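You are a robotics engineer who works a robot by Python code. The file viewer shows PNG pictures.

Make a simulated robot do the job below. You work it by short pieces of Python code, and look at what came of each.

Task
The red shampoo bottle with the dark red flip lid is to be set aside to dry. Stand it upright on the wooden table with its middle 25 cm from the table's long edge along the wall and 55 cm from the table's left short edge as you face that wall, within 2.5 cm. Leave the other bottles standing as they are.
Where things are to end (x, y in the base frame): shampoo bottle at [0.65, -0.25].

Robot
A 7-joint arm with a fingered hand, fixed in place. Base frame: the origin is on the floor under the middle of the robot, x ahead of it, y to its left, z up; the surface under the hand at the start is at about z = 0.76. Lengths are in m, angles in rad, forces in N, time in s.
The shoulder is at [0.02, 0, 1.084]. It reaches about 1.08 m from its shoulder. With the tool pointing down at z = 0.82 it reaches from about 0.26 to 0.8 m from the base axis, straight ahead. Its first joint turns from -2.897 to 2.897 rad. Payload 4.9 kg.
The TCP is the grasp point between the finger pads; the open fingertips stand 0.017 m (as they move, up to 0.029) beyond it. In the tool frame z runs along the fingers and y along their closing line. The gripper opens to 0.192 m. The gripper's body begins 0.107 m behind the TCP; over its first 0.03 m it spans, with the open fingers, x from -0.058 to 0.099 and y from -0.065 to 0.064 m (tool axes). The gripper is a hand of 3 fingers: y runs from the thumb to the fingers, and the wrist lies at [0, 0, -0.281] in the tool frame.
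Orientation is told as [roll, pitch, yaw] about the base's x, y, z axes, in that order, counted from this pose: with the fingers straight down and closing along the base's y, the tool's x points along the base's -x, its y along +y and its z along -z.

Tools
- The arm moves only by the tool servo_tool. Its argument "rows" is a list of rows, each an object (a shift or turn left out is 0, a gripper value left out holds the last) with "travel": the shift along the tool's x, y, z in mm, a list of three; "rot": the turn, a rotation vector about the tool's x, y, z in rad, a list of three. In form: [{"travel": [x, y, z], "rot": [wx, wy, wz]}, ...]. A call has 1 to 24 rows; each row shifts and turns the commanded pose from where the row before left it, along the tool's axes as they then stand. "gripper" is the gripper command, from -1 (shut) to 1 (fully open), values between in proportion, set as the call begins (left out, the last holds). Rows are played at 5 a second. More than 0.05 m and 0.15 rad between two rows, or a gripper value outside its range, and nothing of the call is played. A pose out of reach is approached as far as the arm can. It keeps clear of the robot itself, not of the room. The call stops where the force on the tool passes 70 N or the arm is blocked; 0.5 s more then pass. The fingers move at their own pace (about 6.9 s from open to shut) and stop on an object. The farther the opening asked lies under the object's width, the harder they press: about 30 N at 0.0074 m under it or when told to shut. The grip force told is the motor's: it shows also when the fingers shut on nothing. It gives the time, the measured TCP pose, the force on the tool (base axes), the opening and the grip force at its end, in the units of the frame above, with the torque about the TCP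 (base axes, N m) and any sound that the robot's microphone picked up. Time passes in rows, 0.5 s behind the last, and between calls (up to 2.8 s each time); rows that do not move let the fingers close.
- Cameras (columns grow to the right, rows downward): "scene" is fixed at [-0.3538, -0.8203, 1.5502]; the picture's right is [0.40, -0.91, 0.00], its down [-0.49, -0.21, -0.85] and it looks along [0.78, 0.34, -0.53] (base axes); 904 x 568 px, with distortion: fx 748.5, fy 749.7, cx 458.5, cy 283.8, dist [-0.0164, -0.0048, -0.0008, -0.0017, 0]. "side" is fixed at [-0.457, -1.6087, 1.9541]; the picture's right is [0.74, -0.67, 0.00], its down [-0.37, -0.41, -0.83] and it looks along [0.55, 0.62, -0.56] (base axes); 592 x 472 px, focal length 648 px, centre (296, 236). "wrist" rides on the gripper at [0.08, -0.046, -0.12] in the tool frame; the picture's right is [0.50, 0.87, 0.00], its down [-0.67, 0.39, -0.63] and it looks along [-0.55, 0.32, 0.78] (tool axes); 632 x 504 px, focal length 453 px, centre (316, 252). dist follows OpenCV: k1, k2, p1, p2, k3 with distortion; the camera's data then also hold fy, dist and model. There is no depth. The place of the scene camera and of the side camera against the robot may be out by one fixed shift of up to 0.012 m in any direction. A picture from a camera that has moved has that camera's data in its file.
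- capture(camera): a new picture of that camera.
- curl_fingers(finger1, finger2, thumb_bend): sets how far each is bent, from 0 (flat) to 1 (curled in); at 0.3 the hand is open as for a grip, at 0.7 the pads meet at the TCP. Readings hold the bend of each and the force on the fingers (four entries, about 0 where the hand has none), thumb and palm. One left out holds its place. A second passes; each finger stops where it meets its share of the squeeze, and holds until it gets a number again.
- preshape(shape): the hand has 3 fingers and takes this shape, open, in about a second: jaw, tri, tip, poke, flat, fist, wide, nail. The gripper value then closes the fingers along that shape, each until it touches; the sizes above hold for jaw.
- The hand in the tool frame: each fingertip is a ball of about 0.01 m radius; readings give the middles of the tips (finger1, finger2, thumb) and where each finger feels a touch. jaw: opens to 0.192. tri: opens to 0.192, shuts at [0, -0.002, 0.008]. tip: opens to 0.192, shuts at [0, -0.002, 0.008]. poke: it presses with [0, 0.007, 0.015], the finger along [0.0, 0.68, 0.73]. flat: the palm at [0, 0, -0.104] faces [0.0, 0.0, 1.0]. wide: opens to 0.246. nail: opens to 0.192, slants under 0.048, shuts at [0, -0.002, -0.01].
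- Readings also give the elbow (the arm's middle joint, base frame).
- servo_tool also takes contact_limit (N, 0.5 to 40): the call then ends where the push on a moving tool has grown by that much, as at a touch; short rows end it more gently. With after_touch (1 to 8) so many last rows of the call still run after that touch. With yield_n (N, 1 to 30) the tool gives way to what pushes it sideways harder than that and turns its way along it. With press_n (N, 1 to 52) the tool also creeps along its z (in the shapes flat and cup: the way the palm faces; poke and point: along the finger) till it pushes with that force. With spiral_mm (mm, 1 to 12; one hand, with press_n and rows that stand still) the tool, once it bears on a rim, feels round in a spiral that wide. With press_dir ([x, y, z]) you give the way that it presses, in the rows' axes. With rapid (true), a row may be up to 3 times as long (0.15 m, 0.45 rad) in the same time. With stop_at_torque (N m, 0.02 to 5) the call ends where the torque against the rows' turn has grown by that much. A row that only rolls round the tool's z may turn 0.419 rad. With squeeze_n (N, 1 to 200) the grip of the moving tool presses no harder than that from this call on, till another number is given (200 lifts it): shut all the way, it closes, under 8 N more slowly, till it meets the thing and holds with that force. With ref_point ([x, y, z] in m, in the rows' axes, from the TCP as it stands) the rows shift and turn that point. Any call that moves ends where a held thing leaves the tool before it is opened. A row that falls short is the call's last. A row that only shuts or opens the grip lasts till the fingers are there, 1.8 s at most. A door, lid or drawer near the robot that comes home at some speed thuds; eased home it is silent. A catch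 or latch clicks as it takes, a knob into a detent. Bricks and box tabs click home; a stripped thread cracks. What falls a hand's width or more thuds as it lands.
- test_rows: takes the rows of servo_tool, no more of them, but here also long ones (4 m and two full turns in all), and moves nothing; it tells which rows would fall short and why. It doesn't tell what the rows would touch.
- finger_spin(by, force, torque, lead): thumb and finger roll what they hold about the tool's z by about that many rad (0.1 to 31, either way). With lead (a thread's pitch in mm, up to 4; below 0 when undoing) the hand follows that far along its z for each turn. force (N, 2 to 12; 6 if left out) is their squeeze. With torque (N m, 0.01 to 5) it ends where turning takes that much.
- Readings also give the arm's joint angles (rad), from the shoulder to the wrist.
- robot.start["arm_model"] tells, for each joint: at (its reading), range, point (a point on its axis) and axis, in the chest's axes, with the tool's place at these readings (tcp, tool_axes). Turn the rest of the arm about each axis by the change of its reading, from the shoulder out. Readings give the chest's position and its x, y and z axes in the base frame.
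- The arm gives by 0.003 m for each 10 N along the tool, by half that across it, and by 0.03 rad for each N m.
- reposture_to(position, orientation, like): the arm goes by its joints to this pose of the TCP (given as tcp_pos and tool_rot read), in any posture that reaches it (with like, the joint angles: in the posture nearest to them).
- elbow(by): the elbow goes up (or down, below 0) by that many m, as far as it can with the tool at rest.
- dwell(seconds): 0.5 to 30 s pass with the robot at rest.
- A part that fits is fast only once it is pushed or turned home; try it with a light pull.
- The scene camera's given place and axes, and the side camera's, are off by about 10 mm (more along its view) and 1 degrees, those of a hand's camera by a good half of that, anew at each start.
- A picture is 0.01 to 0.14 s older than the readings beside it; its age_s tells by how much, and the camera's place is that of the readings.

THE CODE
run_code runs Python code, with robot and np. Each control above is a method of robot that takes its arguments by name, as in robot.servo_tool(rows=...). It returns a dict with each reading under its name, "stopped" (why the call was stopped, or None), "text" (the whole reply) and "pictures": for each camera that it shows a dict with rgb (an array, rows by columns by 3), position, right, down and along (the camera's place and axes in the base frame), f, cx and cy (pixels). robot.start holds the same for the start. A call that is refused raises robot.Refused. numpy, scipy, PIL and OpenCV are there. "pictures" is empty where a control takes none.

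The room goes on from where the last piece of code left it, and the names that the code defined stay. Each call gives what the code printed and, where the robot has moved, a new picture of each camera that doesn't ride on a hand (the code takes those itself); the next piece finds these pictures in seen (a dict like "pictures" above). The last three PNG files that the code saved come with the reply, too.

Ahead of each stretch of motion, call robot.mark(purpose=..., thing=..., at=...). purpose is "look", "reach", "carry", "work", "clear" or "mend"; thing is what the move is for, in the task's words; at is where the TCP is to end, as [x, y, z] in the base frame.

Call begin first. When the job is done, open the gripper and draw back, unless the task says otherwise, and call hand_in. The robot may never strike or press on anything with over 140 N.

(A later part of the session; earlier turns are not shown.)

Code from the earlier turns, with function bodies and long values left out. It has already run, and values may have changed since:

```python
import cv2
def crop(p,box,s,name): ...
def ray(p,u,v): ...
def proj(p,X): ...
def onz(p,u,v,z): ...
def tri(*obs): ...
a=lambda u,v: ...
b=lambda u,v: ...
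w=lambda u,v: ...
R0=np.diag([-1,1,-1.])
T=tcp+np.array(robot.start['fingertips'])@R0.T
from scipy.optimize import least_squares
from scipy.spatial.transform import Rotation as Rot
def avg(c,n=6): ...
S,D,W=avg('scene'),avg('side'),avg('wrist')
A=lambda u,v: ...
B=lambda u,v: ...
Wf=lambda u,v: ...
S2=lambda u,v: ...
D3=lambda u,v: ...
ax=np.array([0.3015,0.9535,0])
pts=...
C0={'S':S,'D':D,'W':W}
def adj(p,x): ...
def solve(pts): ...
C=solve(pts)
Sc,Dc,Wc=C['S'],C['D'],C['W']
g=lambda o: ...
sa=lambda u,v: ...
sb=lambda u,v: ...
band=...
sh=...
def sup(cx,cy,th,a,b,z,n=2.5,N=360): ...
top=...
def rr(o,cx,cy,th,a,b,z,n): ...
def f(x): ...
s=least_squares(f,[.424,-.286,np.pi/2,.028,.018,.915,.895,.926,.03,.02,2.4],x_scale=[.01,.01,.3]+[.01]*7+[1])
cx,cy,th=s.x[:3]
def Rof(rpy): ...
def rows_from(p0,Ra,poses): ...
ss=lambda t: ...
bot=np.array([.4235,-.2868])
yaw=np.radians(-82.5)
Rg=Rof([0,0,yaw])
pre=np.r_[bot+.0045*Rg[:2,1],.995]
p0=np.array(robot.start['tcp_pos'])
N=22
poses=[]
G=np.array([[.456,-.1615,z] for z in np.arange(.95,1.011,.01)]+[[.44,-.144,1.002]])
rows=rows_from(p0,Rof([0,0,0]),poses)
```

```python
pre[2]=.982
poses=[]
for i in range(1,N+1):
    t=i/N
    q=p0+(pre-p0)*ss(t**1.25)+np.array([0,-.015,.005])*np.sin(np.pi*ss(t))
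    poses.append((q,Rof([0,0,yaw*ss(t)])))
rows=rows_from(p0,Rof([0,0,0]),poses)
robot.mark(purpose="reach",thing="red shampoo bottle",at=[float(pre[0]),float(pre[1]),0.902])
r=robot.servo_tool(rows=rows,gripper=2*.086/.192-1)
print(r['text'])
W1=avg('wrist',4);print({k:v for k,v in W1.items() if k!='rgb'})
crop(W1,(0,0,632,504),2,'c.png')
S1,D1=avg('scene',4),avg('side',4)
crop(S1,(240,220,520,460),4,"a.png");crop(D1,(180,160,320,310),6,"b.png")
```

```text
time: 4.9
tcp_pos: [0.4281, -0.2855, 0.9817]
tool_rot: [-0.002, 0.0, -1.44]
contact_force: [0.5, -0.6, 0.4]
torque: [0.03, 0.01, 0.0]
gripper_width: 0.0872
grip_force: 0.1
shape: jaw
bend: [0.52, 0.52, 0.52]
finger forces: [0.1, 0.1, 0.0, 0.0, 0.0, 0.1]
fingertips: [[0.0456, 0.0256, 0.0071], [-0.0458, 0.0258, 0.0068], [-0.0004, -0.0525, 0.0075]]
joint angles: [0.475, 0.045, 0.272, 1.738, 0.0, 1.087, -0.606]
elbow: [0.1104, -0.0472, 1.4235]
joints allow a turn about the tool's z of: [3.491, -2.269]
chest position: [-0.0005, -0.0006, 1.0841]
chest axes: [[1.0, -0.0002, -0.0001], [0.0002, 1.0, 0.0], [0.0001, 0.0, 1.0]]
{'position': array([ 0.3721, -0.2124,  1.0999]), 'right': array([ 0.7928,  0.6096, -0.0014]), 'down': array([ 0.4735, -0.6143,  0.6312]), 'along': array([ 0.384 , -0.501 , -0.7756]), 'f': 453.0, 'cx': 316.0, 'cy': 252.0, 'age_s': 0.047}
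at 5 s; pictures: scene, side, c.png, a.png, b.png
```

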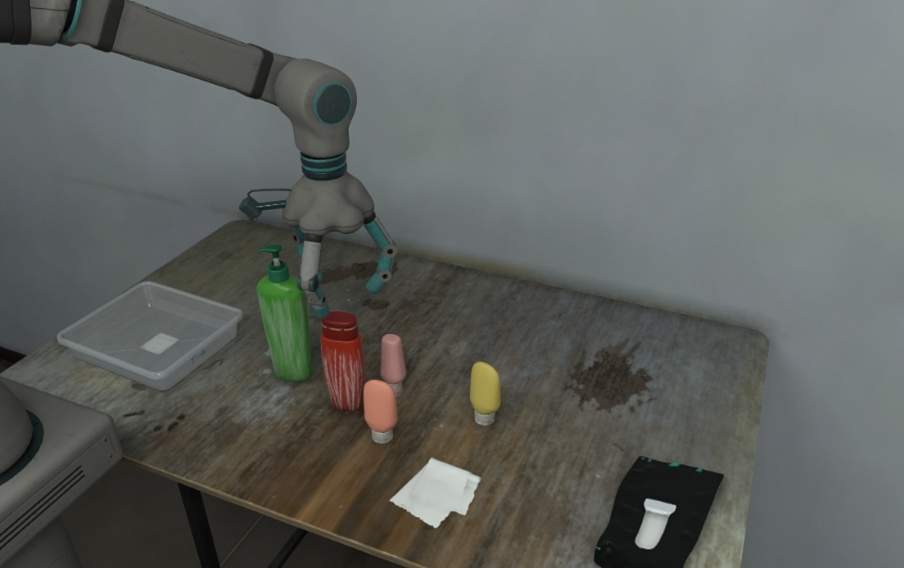

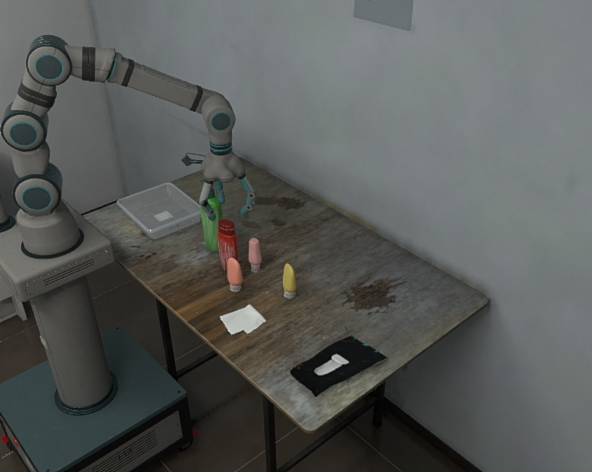

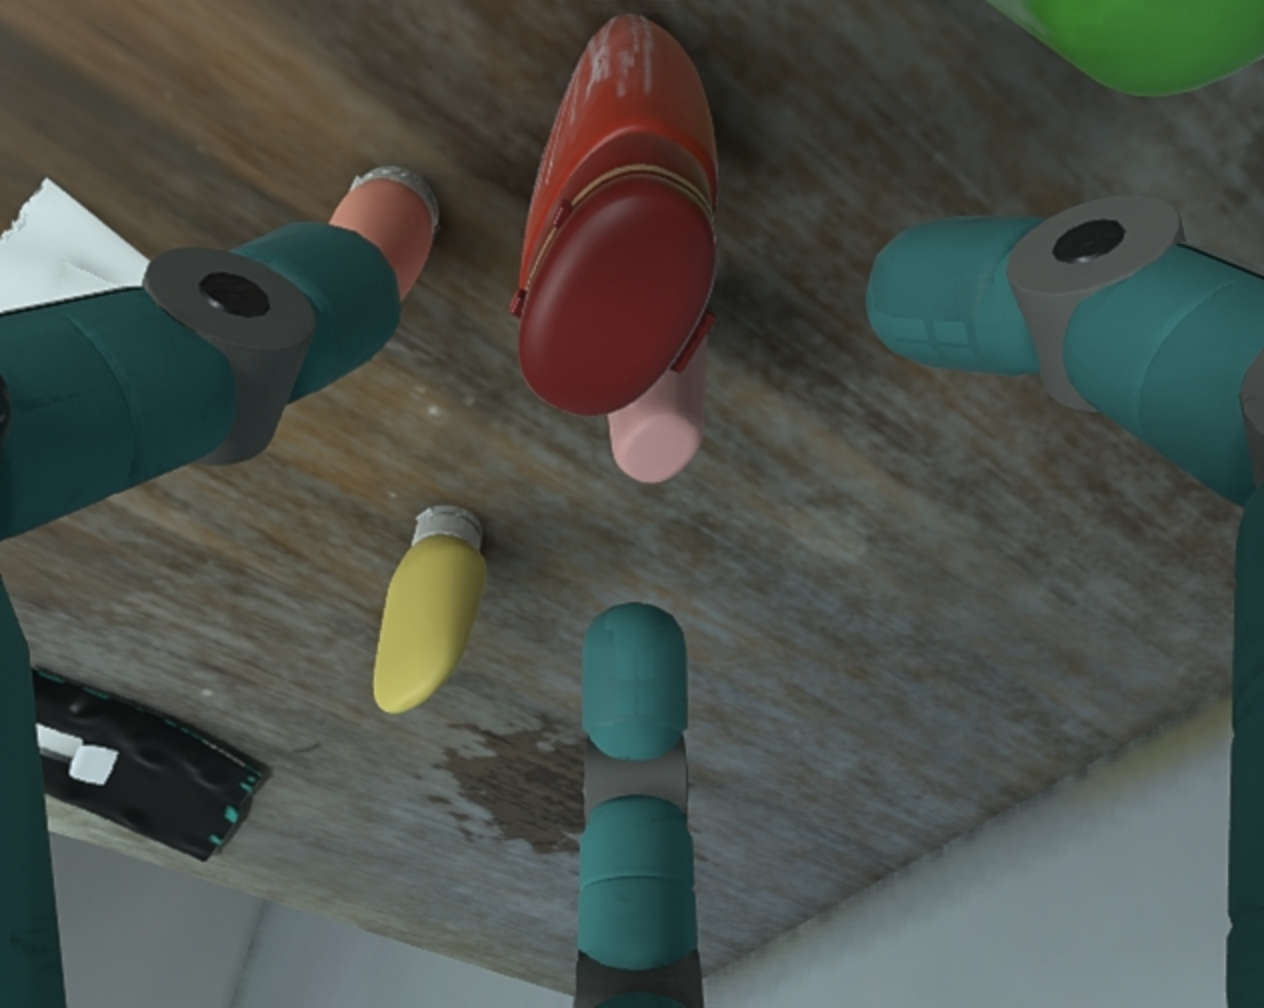

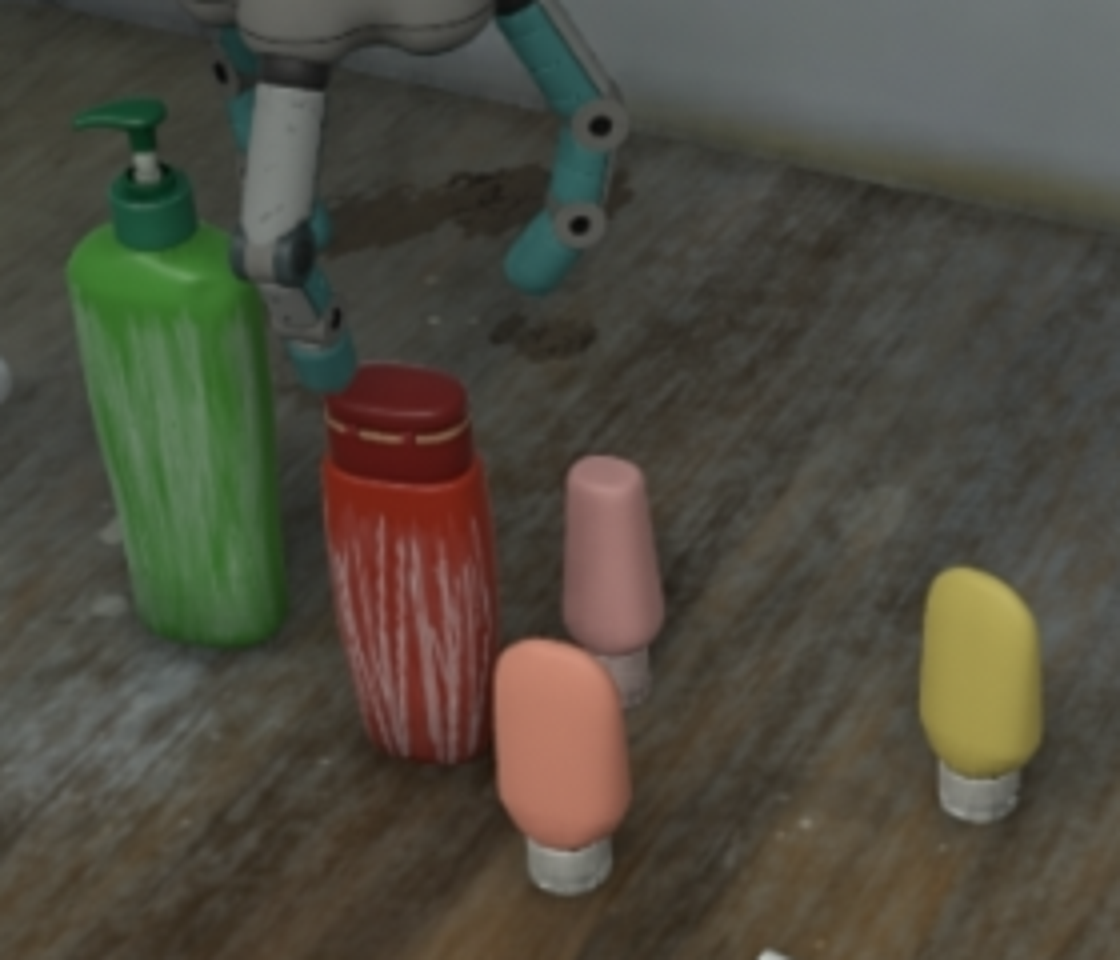

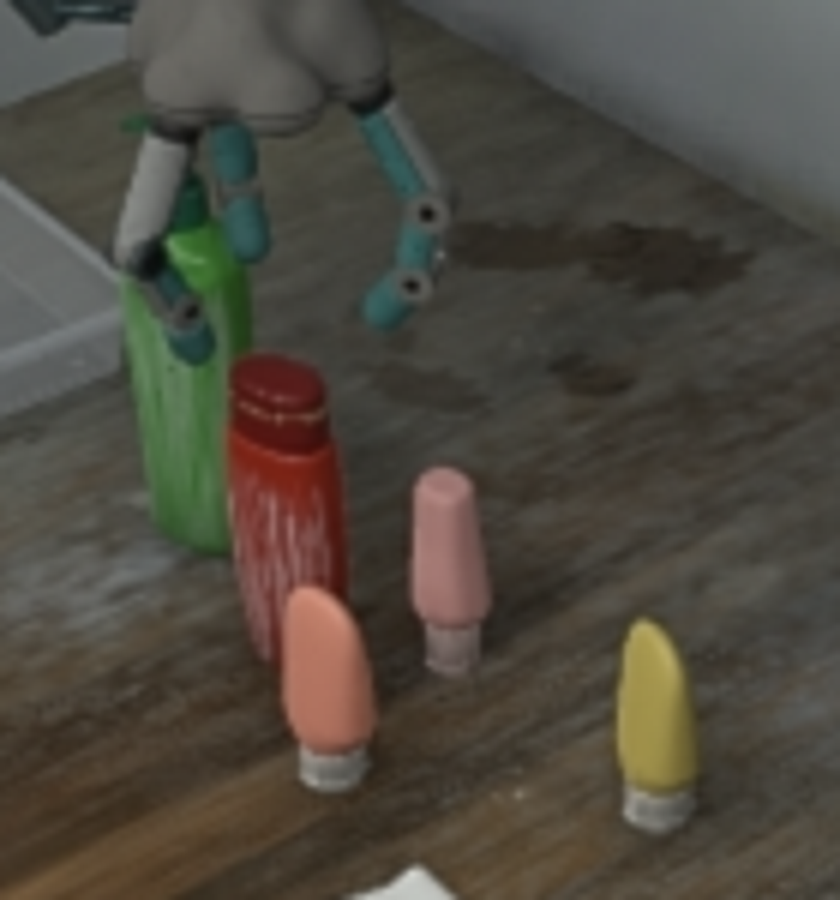

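```python
def wadj(p,rot):
    Q=Rof(rot)@R0.T
    return adj(p,np.r_[Q@[.0014,-.0018,.0011],Q@[.0046,.0015,.0018]])
W1c=wadj(W1,r['tool_rot']);w1=lambda u,v:(W1c,u/2-.5,v/2-.5)
tcp=np.array(r['tcp_pos']);Rn=Rof(r['tool_rot'])
T1=tcp+np.array(r['fingertips'])@Rn.T
print((proj(Sc,T1)-[240,220]+.5)*4,(proj(Dc,T1)-[180,160]+.5)*6,(proj(W1c,T1)+.5)*2)
d2=Rn@[-np.cos(np.pi/6),.5,0];n2=np.cross(d2,[0,0,1]);n2*=np.sign(n2@(Sc['position']-tcp))
for o,off in [(A(601,125),.011),(B(427,213),.011),(A(580,225),.011),(B(412,285),.011),(A(532,268),0),(A(630,112),0.005),(B(452,208),0.005),(A(606,222),.005)]:
    oo,d=ray(*g(o));X=oo+d*((tcp+n2*off-oo)@n2)/(d@n2);print('knuckle',((X-tcp)@d2).round(4),(X-tcp)[2].round(4))
print('pink top',tri(g(A(605,474)),g(B(444,484)),w1(658,448)))
print('hinge1',tri(sa(252,295),w1(561,213)),'hinge2',tri(sa(380,314),w1(518,302)))
print('top',tri(sa(350,197),w1(617,303)))
print('speck',onz(*w1(433,410),.7612),onz(*w1(207,692),.7612))
ol=[(640,177),(680,187),(706,218),(715,260),(705,305),(680,352),(650,390),(620,409),(585,414),(545,400),(522,365),(521,320),(540,268),(570,222),(605,188)]
for z in (.922,.925,.928):
    E=np.array([onz(*w1(*o),z)[:2] for o in ol]);print(z,cv2.fitEllipse((E*1000).astype(np.float32)))
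for z in (.92,.93,.94,.95):
    print(z,[onz(*w1(*o),z)[:2].round(3).tolist() for o in [(1040,38),(1100,82),(1150,96),(1200,87),(1262,60)]])
crop(S,(240,235,330,390),7,'a.png');crop(D,(185,172,240,258),12,'b.png')
```

```text
[[303.04917986 227.39170641]
 [531.30991538 260.3805815 ]
 [328.93065321 357.46450064]] [[249.58992579 240.96511714]
 [382.80080728 304.7065114 ]
 [196.29154178 340.2859829 ]] [[935.63905585 313.32577697]
 [636.76738776 658.99851762]
 [346.80756173 316.55965478]]
knuckle 0.0798 0.0519
knuckle 0.0798 0.0529
knuckle 0.07 0.0118
knuckle 0.0706 0.0126
knuckle 0.0527 -0.0105
knuckle 0.0914 0.0524
knuckle 0.0902 0.0531
knuckle 0.0804 0.008
pink top (array([ 0.4797, -0.341 ,  0.8683]), [np.float64(0.0004), np.float64(0.0003), np.float64(0.0006)])
hinge1 (array([ 0.403 , -0.2788,  0.9211]), [np.float64(0.0008), np.float64(0.0008)]) hinge2 (array([ 0.4069, -0.3008,  0.9208]), [np.float64(0.0008), np.float64(0.0008)])
top (array([ 0.4227, -0.2854,  0.9289]), [np.float64(0.002), np.float64(0.002)])
speck [ 0.43670333 -0.44370517  0.7612    ] [ 0.43015057 -0.69414258  0.7612    ]
0.922 ((423.28369140625, -288.0273132324219), (36.76397705078125, 59.55729293823242), 12.588569641113281)
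0.925 ((422.3990478515625, -286.7870178222656), (36.147823333740234, 58.55912780761719), 12.588614463806152)
0.928 ((421.5144348144531, -285.5467529296875), (35.53169250488281, 57.56098937988281), 12.588622093200684)
0.92 [[0.453, -0.199], [0.468, -0.197], [0.478, -0.192], [0.484, -0.186], [0.489, -0.176]]
0.93 [[0.448, -0.2], [0.463, -0.197], [0.472, -0.193], [0.478, -0.187], [0.482, -0.178]]
0.94 [[0.444, -0.2], [0.457, -0.198], [0.466, -0.195], [0.471, -0.189], [0.475, -0.18]]
0.95 [[0.439, -0.201], [0.452, -0.199], [0.46, -0.196], [0.465, -0.19], [0.469, -0.182]]
at 5 s; pictures: a.png, b.png
```

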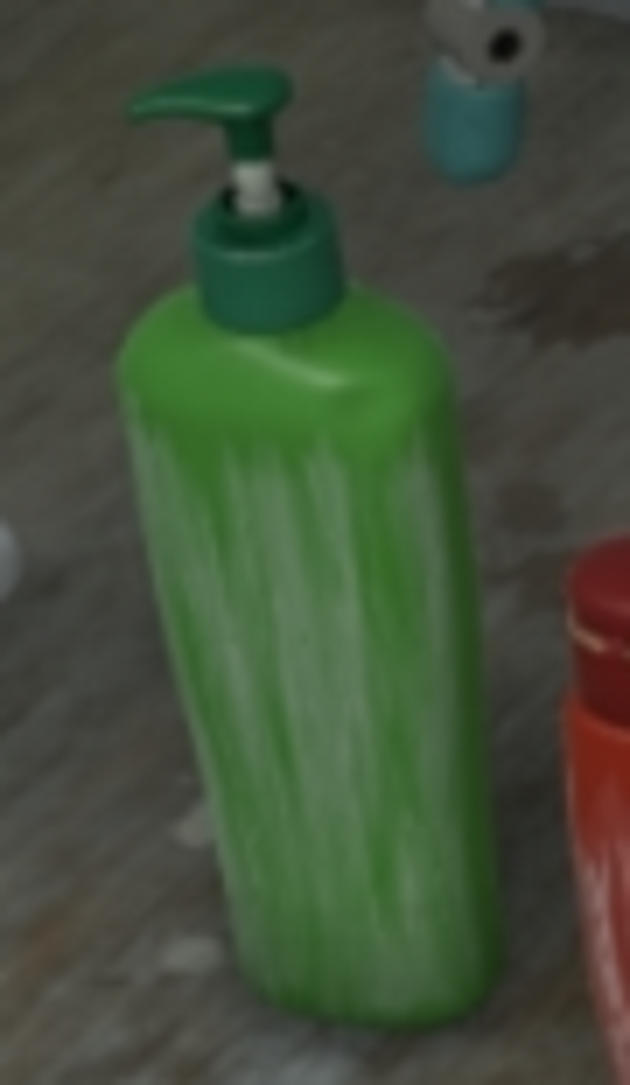

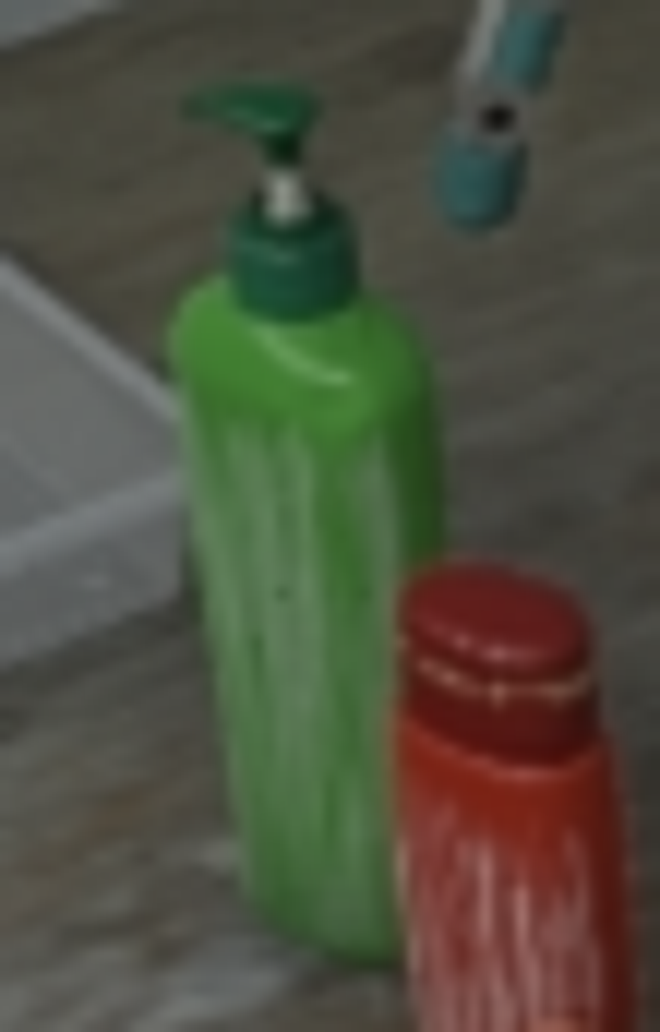

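```python
bot=np.array([.4228,-.2868]);yaw2=np.radians(-80.5);Rg=Rof([0,0,yaw2])
gp=np.r_[bot+.0042*Rg[:2,1],.9172]
n=8
poses=[(pre+(gp-pre)*ss(i/n),Rof([0,0,yaw+(yaw2-yaw)*ss(i/n)])) for i in range(1,n+1)]
robot.mark(purpose="reach",thing="red shampoo bottle",at=[float(v) for v in gp])
r=robot.servo_tool(rows=rows_from(pre,Rof([0,0,yaw]),poses),gripper=2*.070/.192-1)
print(gp);print(r['text'])
def look():
    global W1,S1,D1
    W1,S1,D1=avg('wrist',3),avg('scene',4),avg('side',4)
    crop(W1,(0,0,632,504),2,'c.png');crop(S1,(240,190,520,460),4,"a.png");crop(D1,(180,160,320,310),6,"b.png")
look()
```

```text
[ 0.4269424 -0.2861068  0.9172   ]
time: 7.0
tcp_pos: [0.4265, -0.2875, 0.917]
tool_rot: [0.004, -0.004, -1.408]
contact_force: [-0.1, 0.1, 0.2]
torque: [0.0, -0.03, -0.02]
gripper_width: 0.0697
grip_force: 0.1
shape: jaw
bend: [0.55, 0.55, 0.55]
finger forces: [0.1, 0.0, 0.0, 0.0, 0.0, 0.1]
fingertips: [[0.0393, 0.0216, 0.0075], [-0.039, 0.0217, 0.0079], [0.0002, -0.0439, 0.0068]]
joint angles: [0.478, 0.089, 0.335, 1.77, 0.002, 0.941, -0.641]
elbow: [0.1347, -0.0573, 1.4139]
joints allow a turn about the tool's z of: [3.665, -2.269]
chest position: [-0.0006, -0.0006, 1.0841]
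chest axes: [[1.0, -0.0002, 0.0], [0.0002, 1.0, 0.0], [0.0, 0.0, 1.0]]
at 7 s; pictures: scene, side, c.png, a.png, b.png
```

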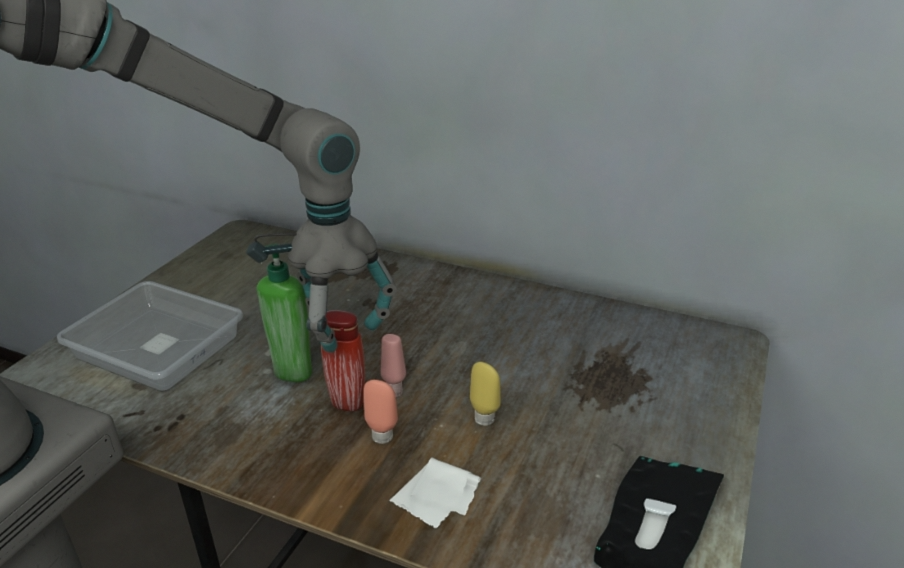

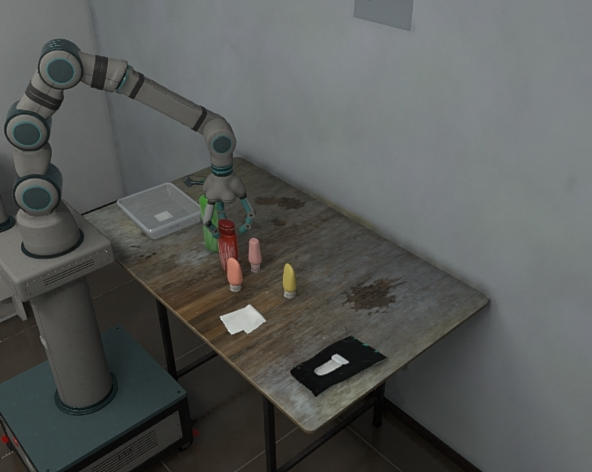

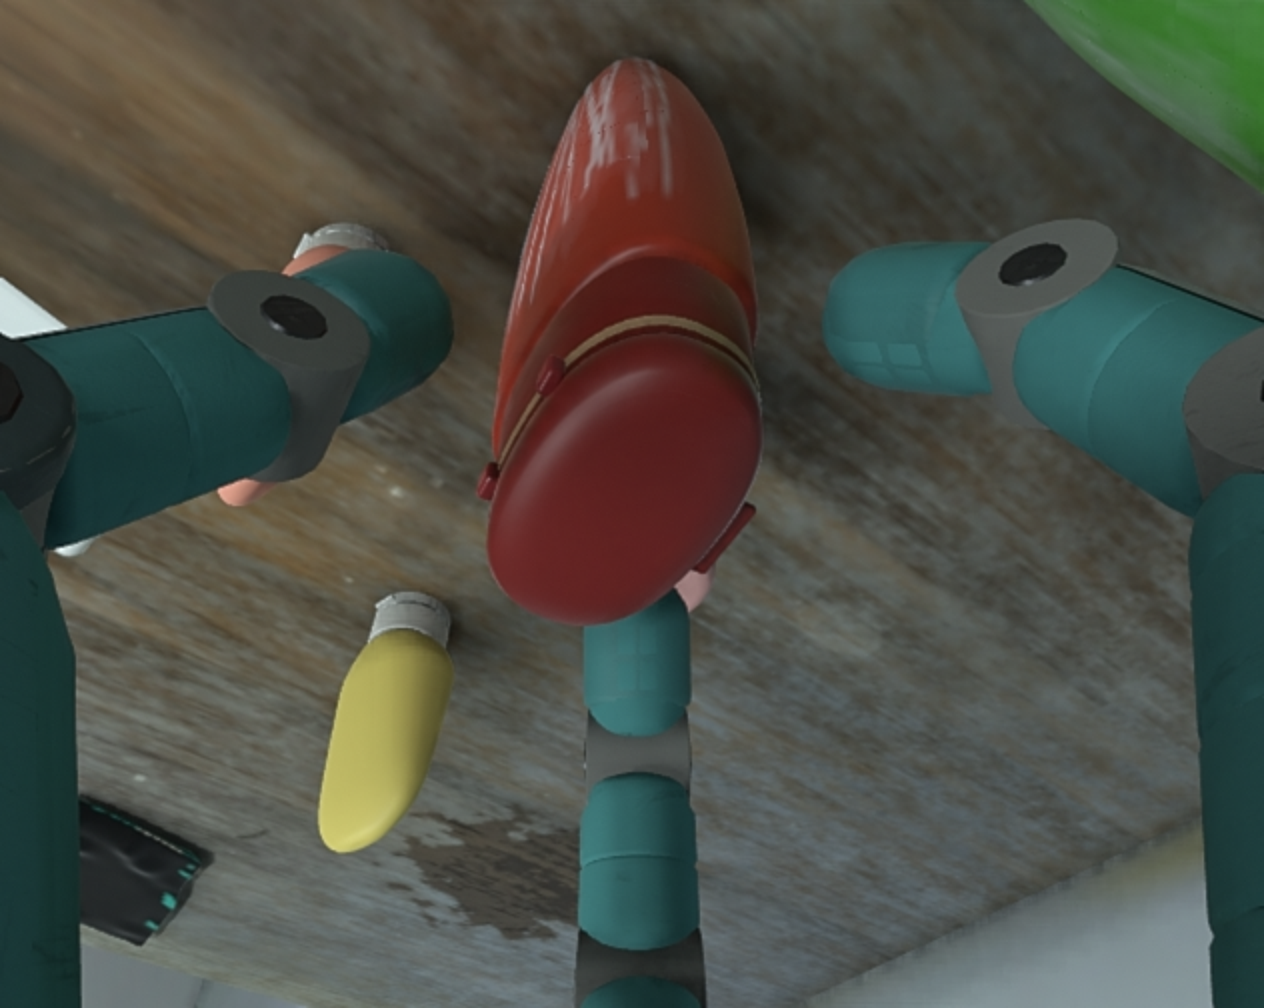

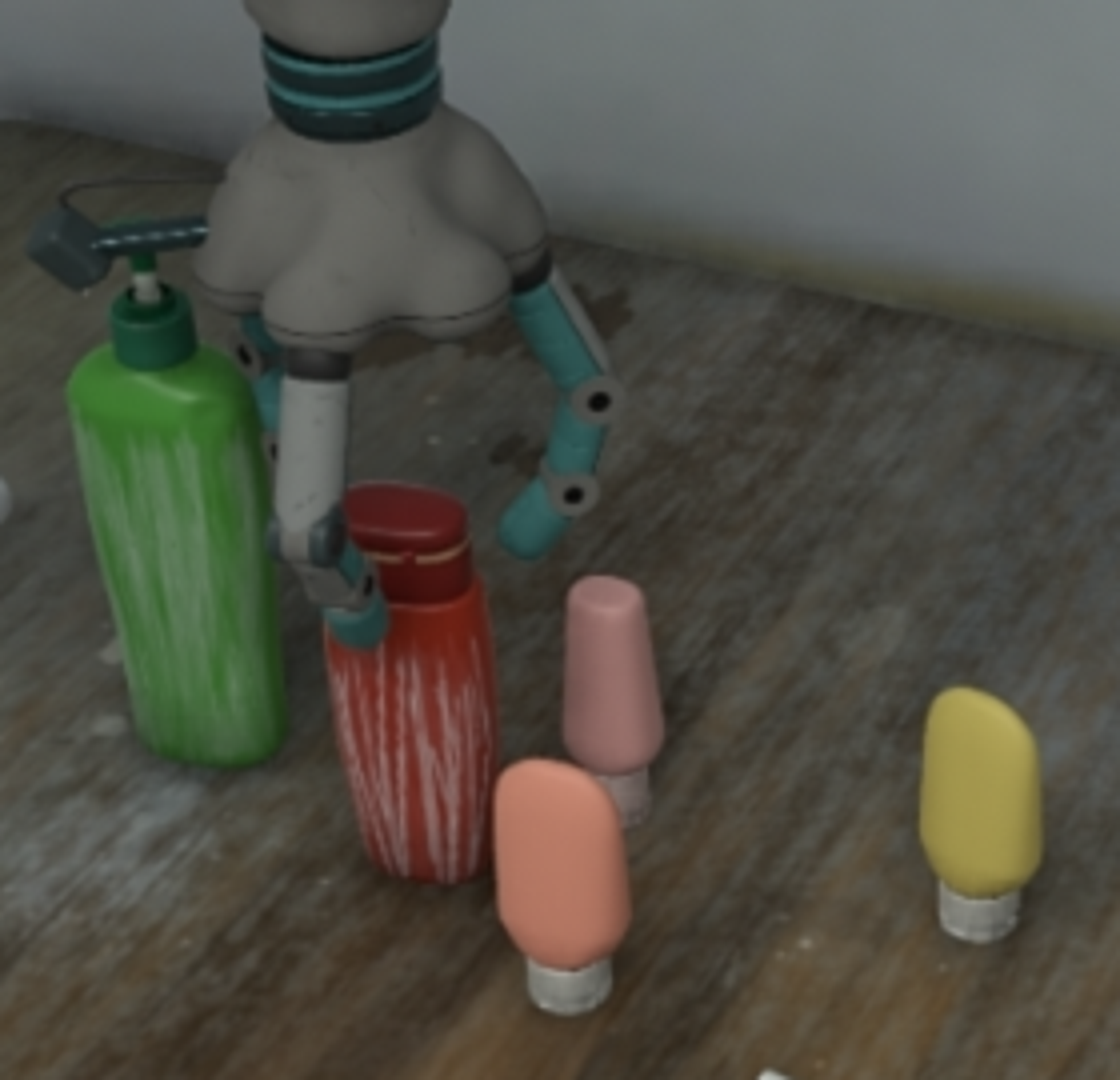

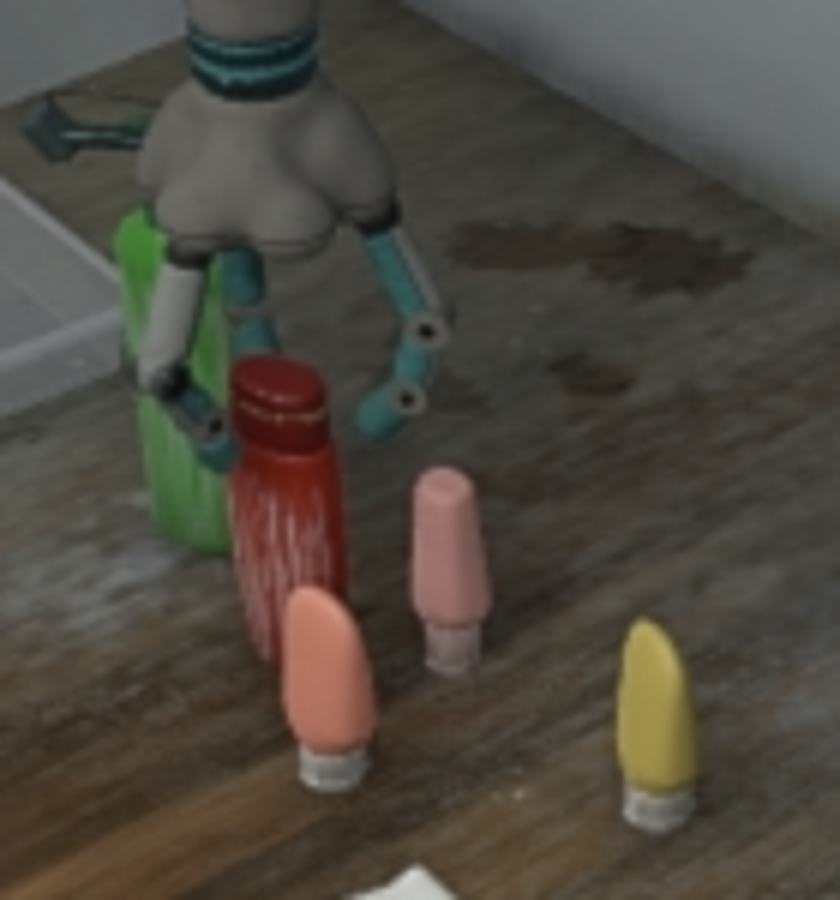

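```python
r=robot.servo_tool(rows=[{"travel":[0,0,0]}]*3,gripper=-1,squeeze_n=16)
print(r['text']);look()
```

```text
time: 9.1
tcp_pos: [0.4263, -0.2875, 0.9169]
tool_rot: [0.004, -0.004, -1.408]
contact_force: [-0.4, -0.5, 1.0]
mean force: [-0.25, 0.21, 0.18]
torque: [-0.02, 0.04, -0.04]
gripper_width: 0.0417
grip_force: 16.1
shape: jaw
bend: [0.63, 0.63, 0.61]
finger forces: [11.0, 11.1, 0.0, 0.0, 15.4, 0.0]
fingertips: [[0.0222, 0.0139, 0.006], [-0.023, 0.0142, 0.0071], [0.0007, -0.0298, 0.0068]]
touch: [[0.02, 0.0083, 0.0066], [-0.0196, 0.0085, 0.008], [0.0005, -0.0241, 0.0082]]
joint angles: [0.478, 0.089, 0.335, 1.77, 0.0, 0.941, -0.641]
elbow: [0.1347, -0.0573, 1.4139]
joints allow a turn about the tool's z of: [3.665, -2.269]
chest position: [-0.0005, -0.0006, 1.0841]
chest axes: [[1.0, -0.0002, -0.0001], [0.0002, 1.0, 0.0], [0.0001, 0.0, 1.0]]
at 9 s; pictures: scene, side, c.png, a.png, b.png
```

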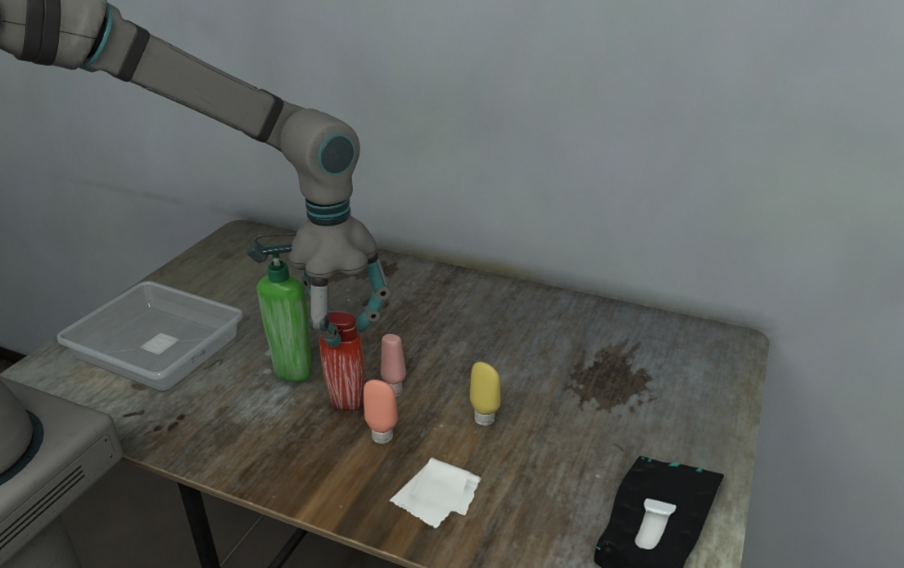

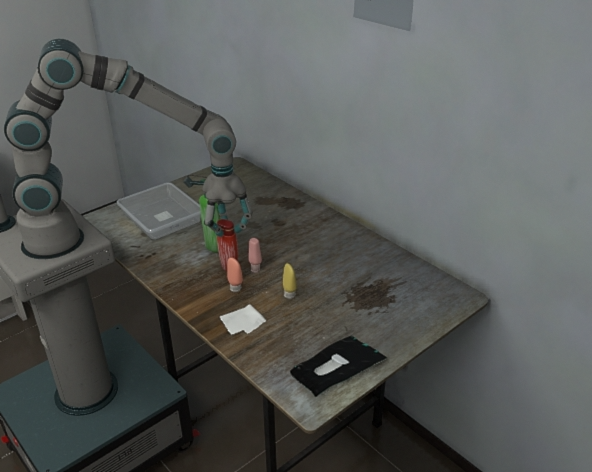

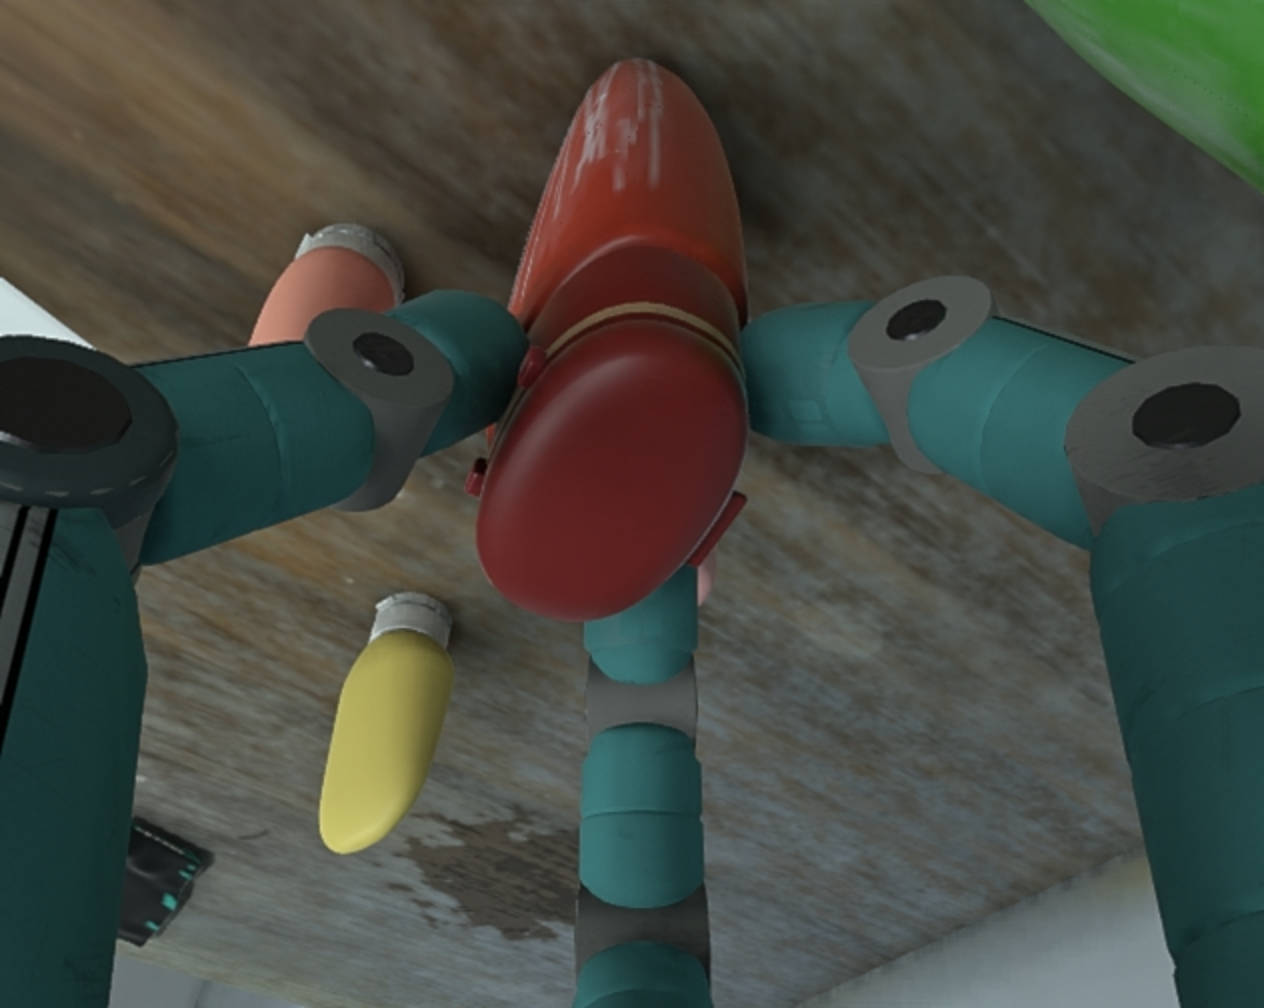

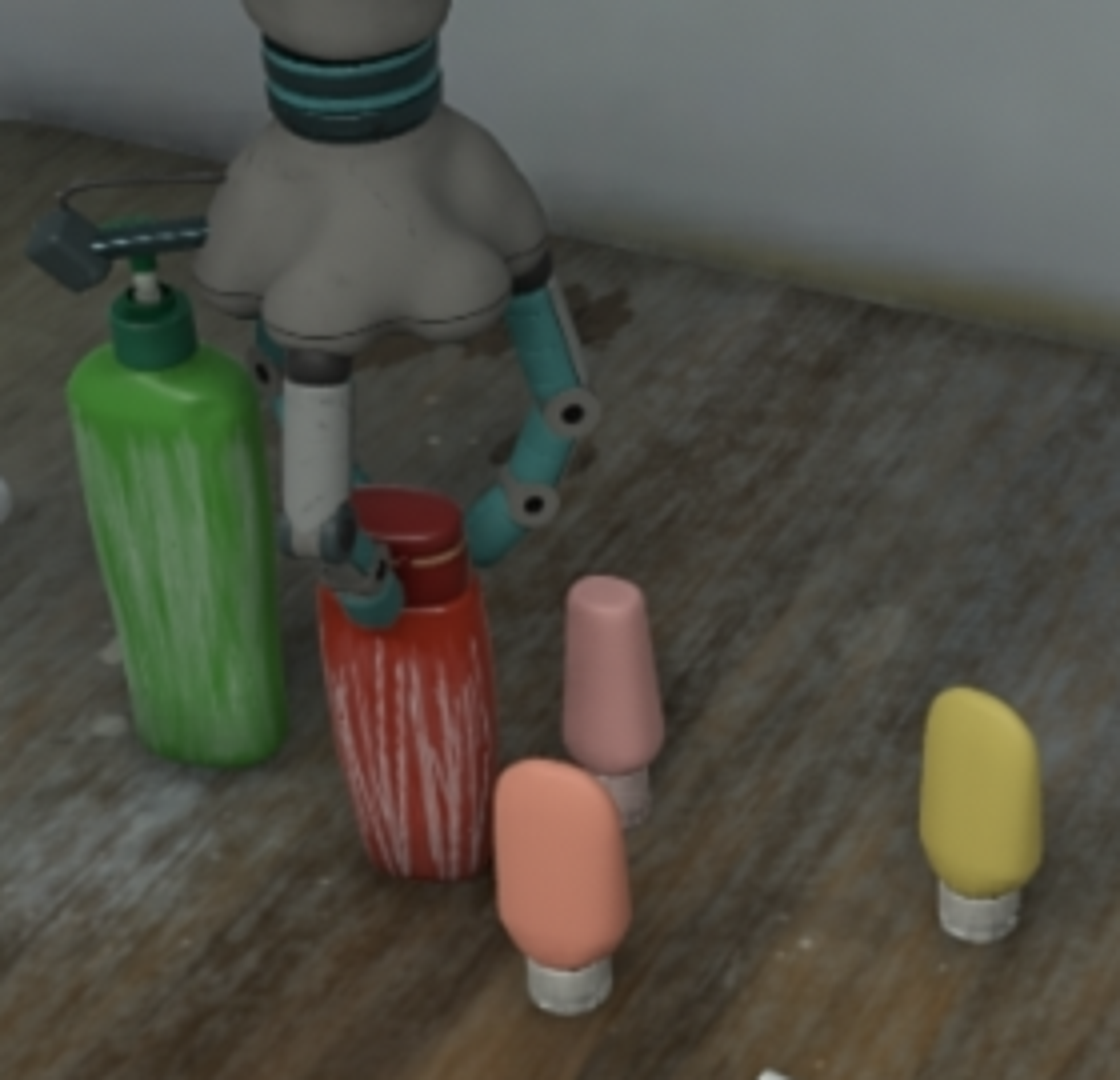

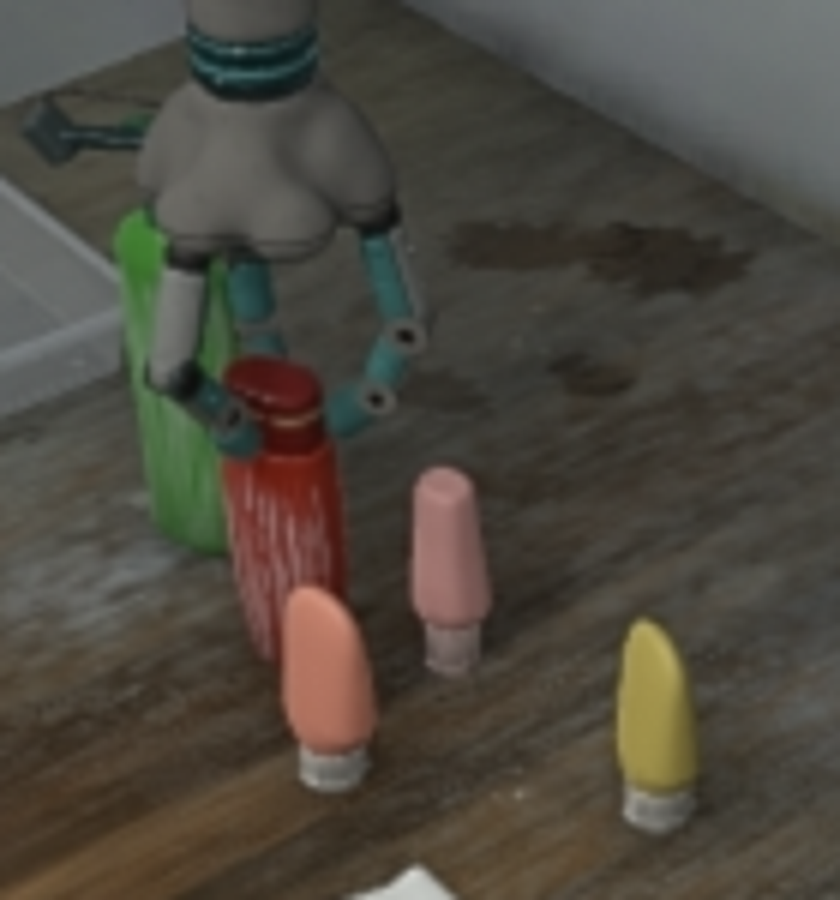

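```python
Wg=W1
goal=np.r_[np.array([.65,-.25])+.0042*Rg[:2,1],gp[2]]
robot.mark(purpose="carry",thing="red shampoo bottle",at=[float(v) for v in goal])
up1=gp+[0,0,.025];n=5
r=robot.servo_tool(rows=rows_from(gp,Rg,[(gp+(up1-gp)*ss(i/n),Rg) for i in range(1,n+1)]))
print(r['text']);look()
```

```text
time: 10.5
tcp_pos: [0.4283, -0.2872, 0.9409]
tool_rot: [-0.002, 0.002, -1.409]
contact_force: [-0.2, 0.1, -1.3]
torque: [-0.02, 0.01, -0.03]
gripper_width: 0.0424
grip_force: 15.9
shape: jaw
bend: [0.64, 0.64, 0.6]
finger forces: [10.9, 10.1, 0.0, 0.0, 17.0, 0.1]
fingertips: [[0.0225, 0.0138, 0.0055], [-0.0219, 0.0129, 0.0063], [0.0011, -0.0316, 0.0079]]
touch: [[0.0205, 0.0068, 0.007], [-0.0174, 0.0078, 0.0079], [0.0004, -0.0252, 0.008]]
joint angles: [0.475, 0.075, 0.312, 1.754, -0.002, 1.005, -0.635]
elbow: [0.1252, -0.0544, 1.417]
joints allow a turn about the tool's z of: [3.665, -2.269]
chest position: [-0.0005, -0.0006, 1.0841]
chest axes: [[1.0, -0.0002, -0.0001], [0.0002, 1.0, 0.0], [0.0001, 0.0, 1.0]]
at 10 s; pictures: scene, side, c.png, a.png, b.png
```

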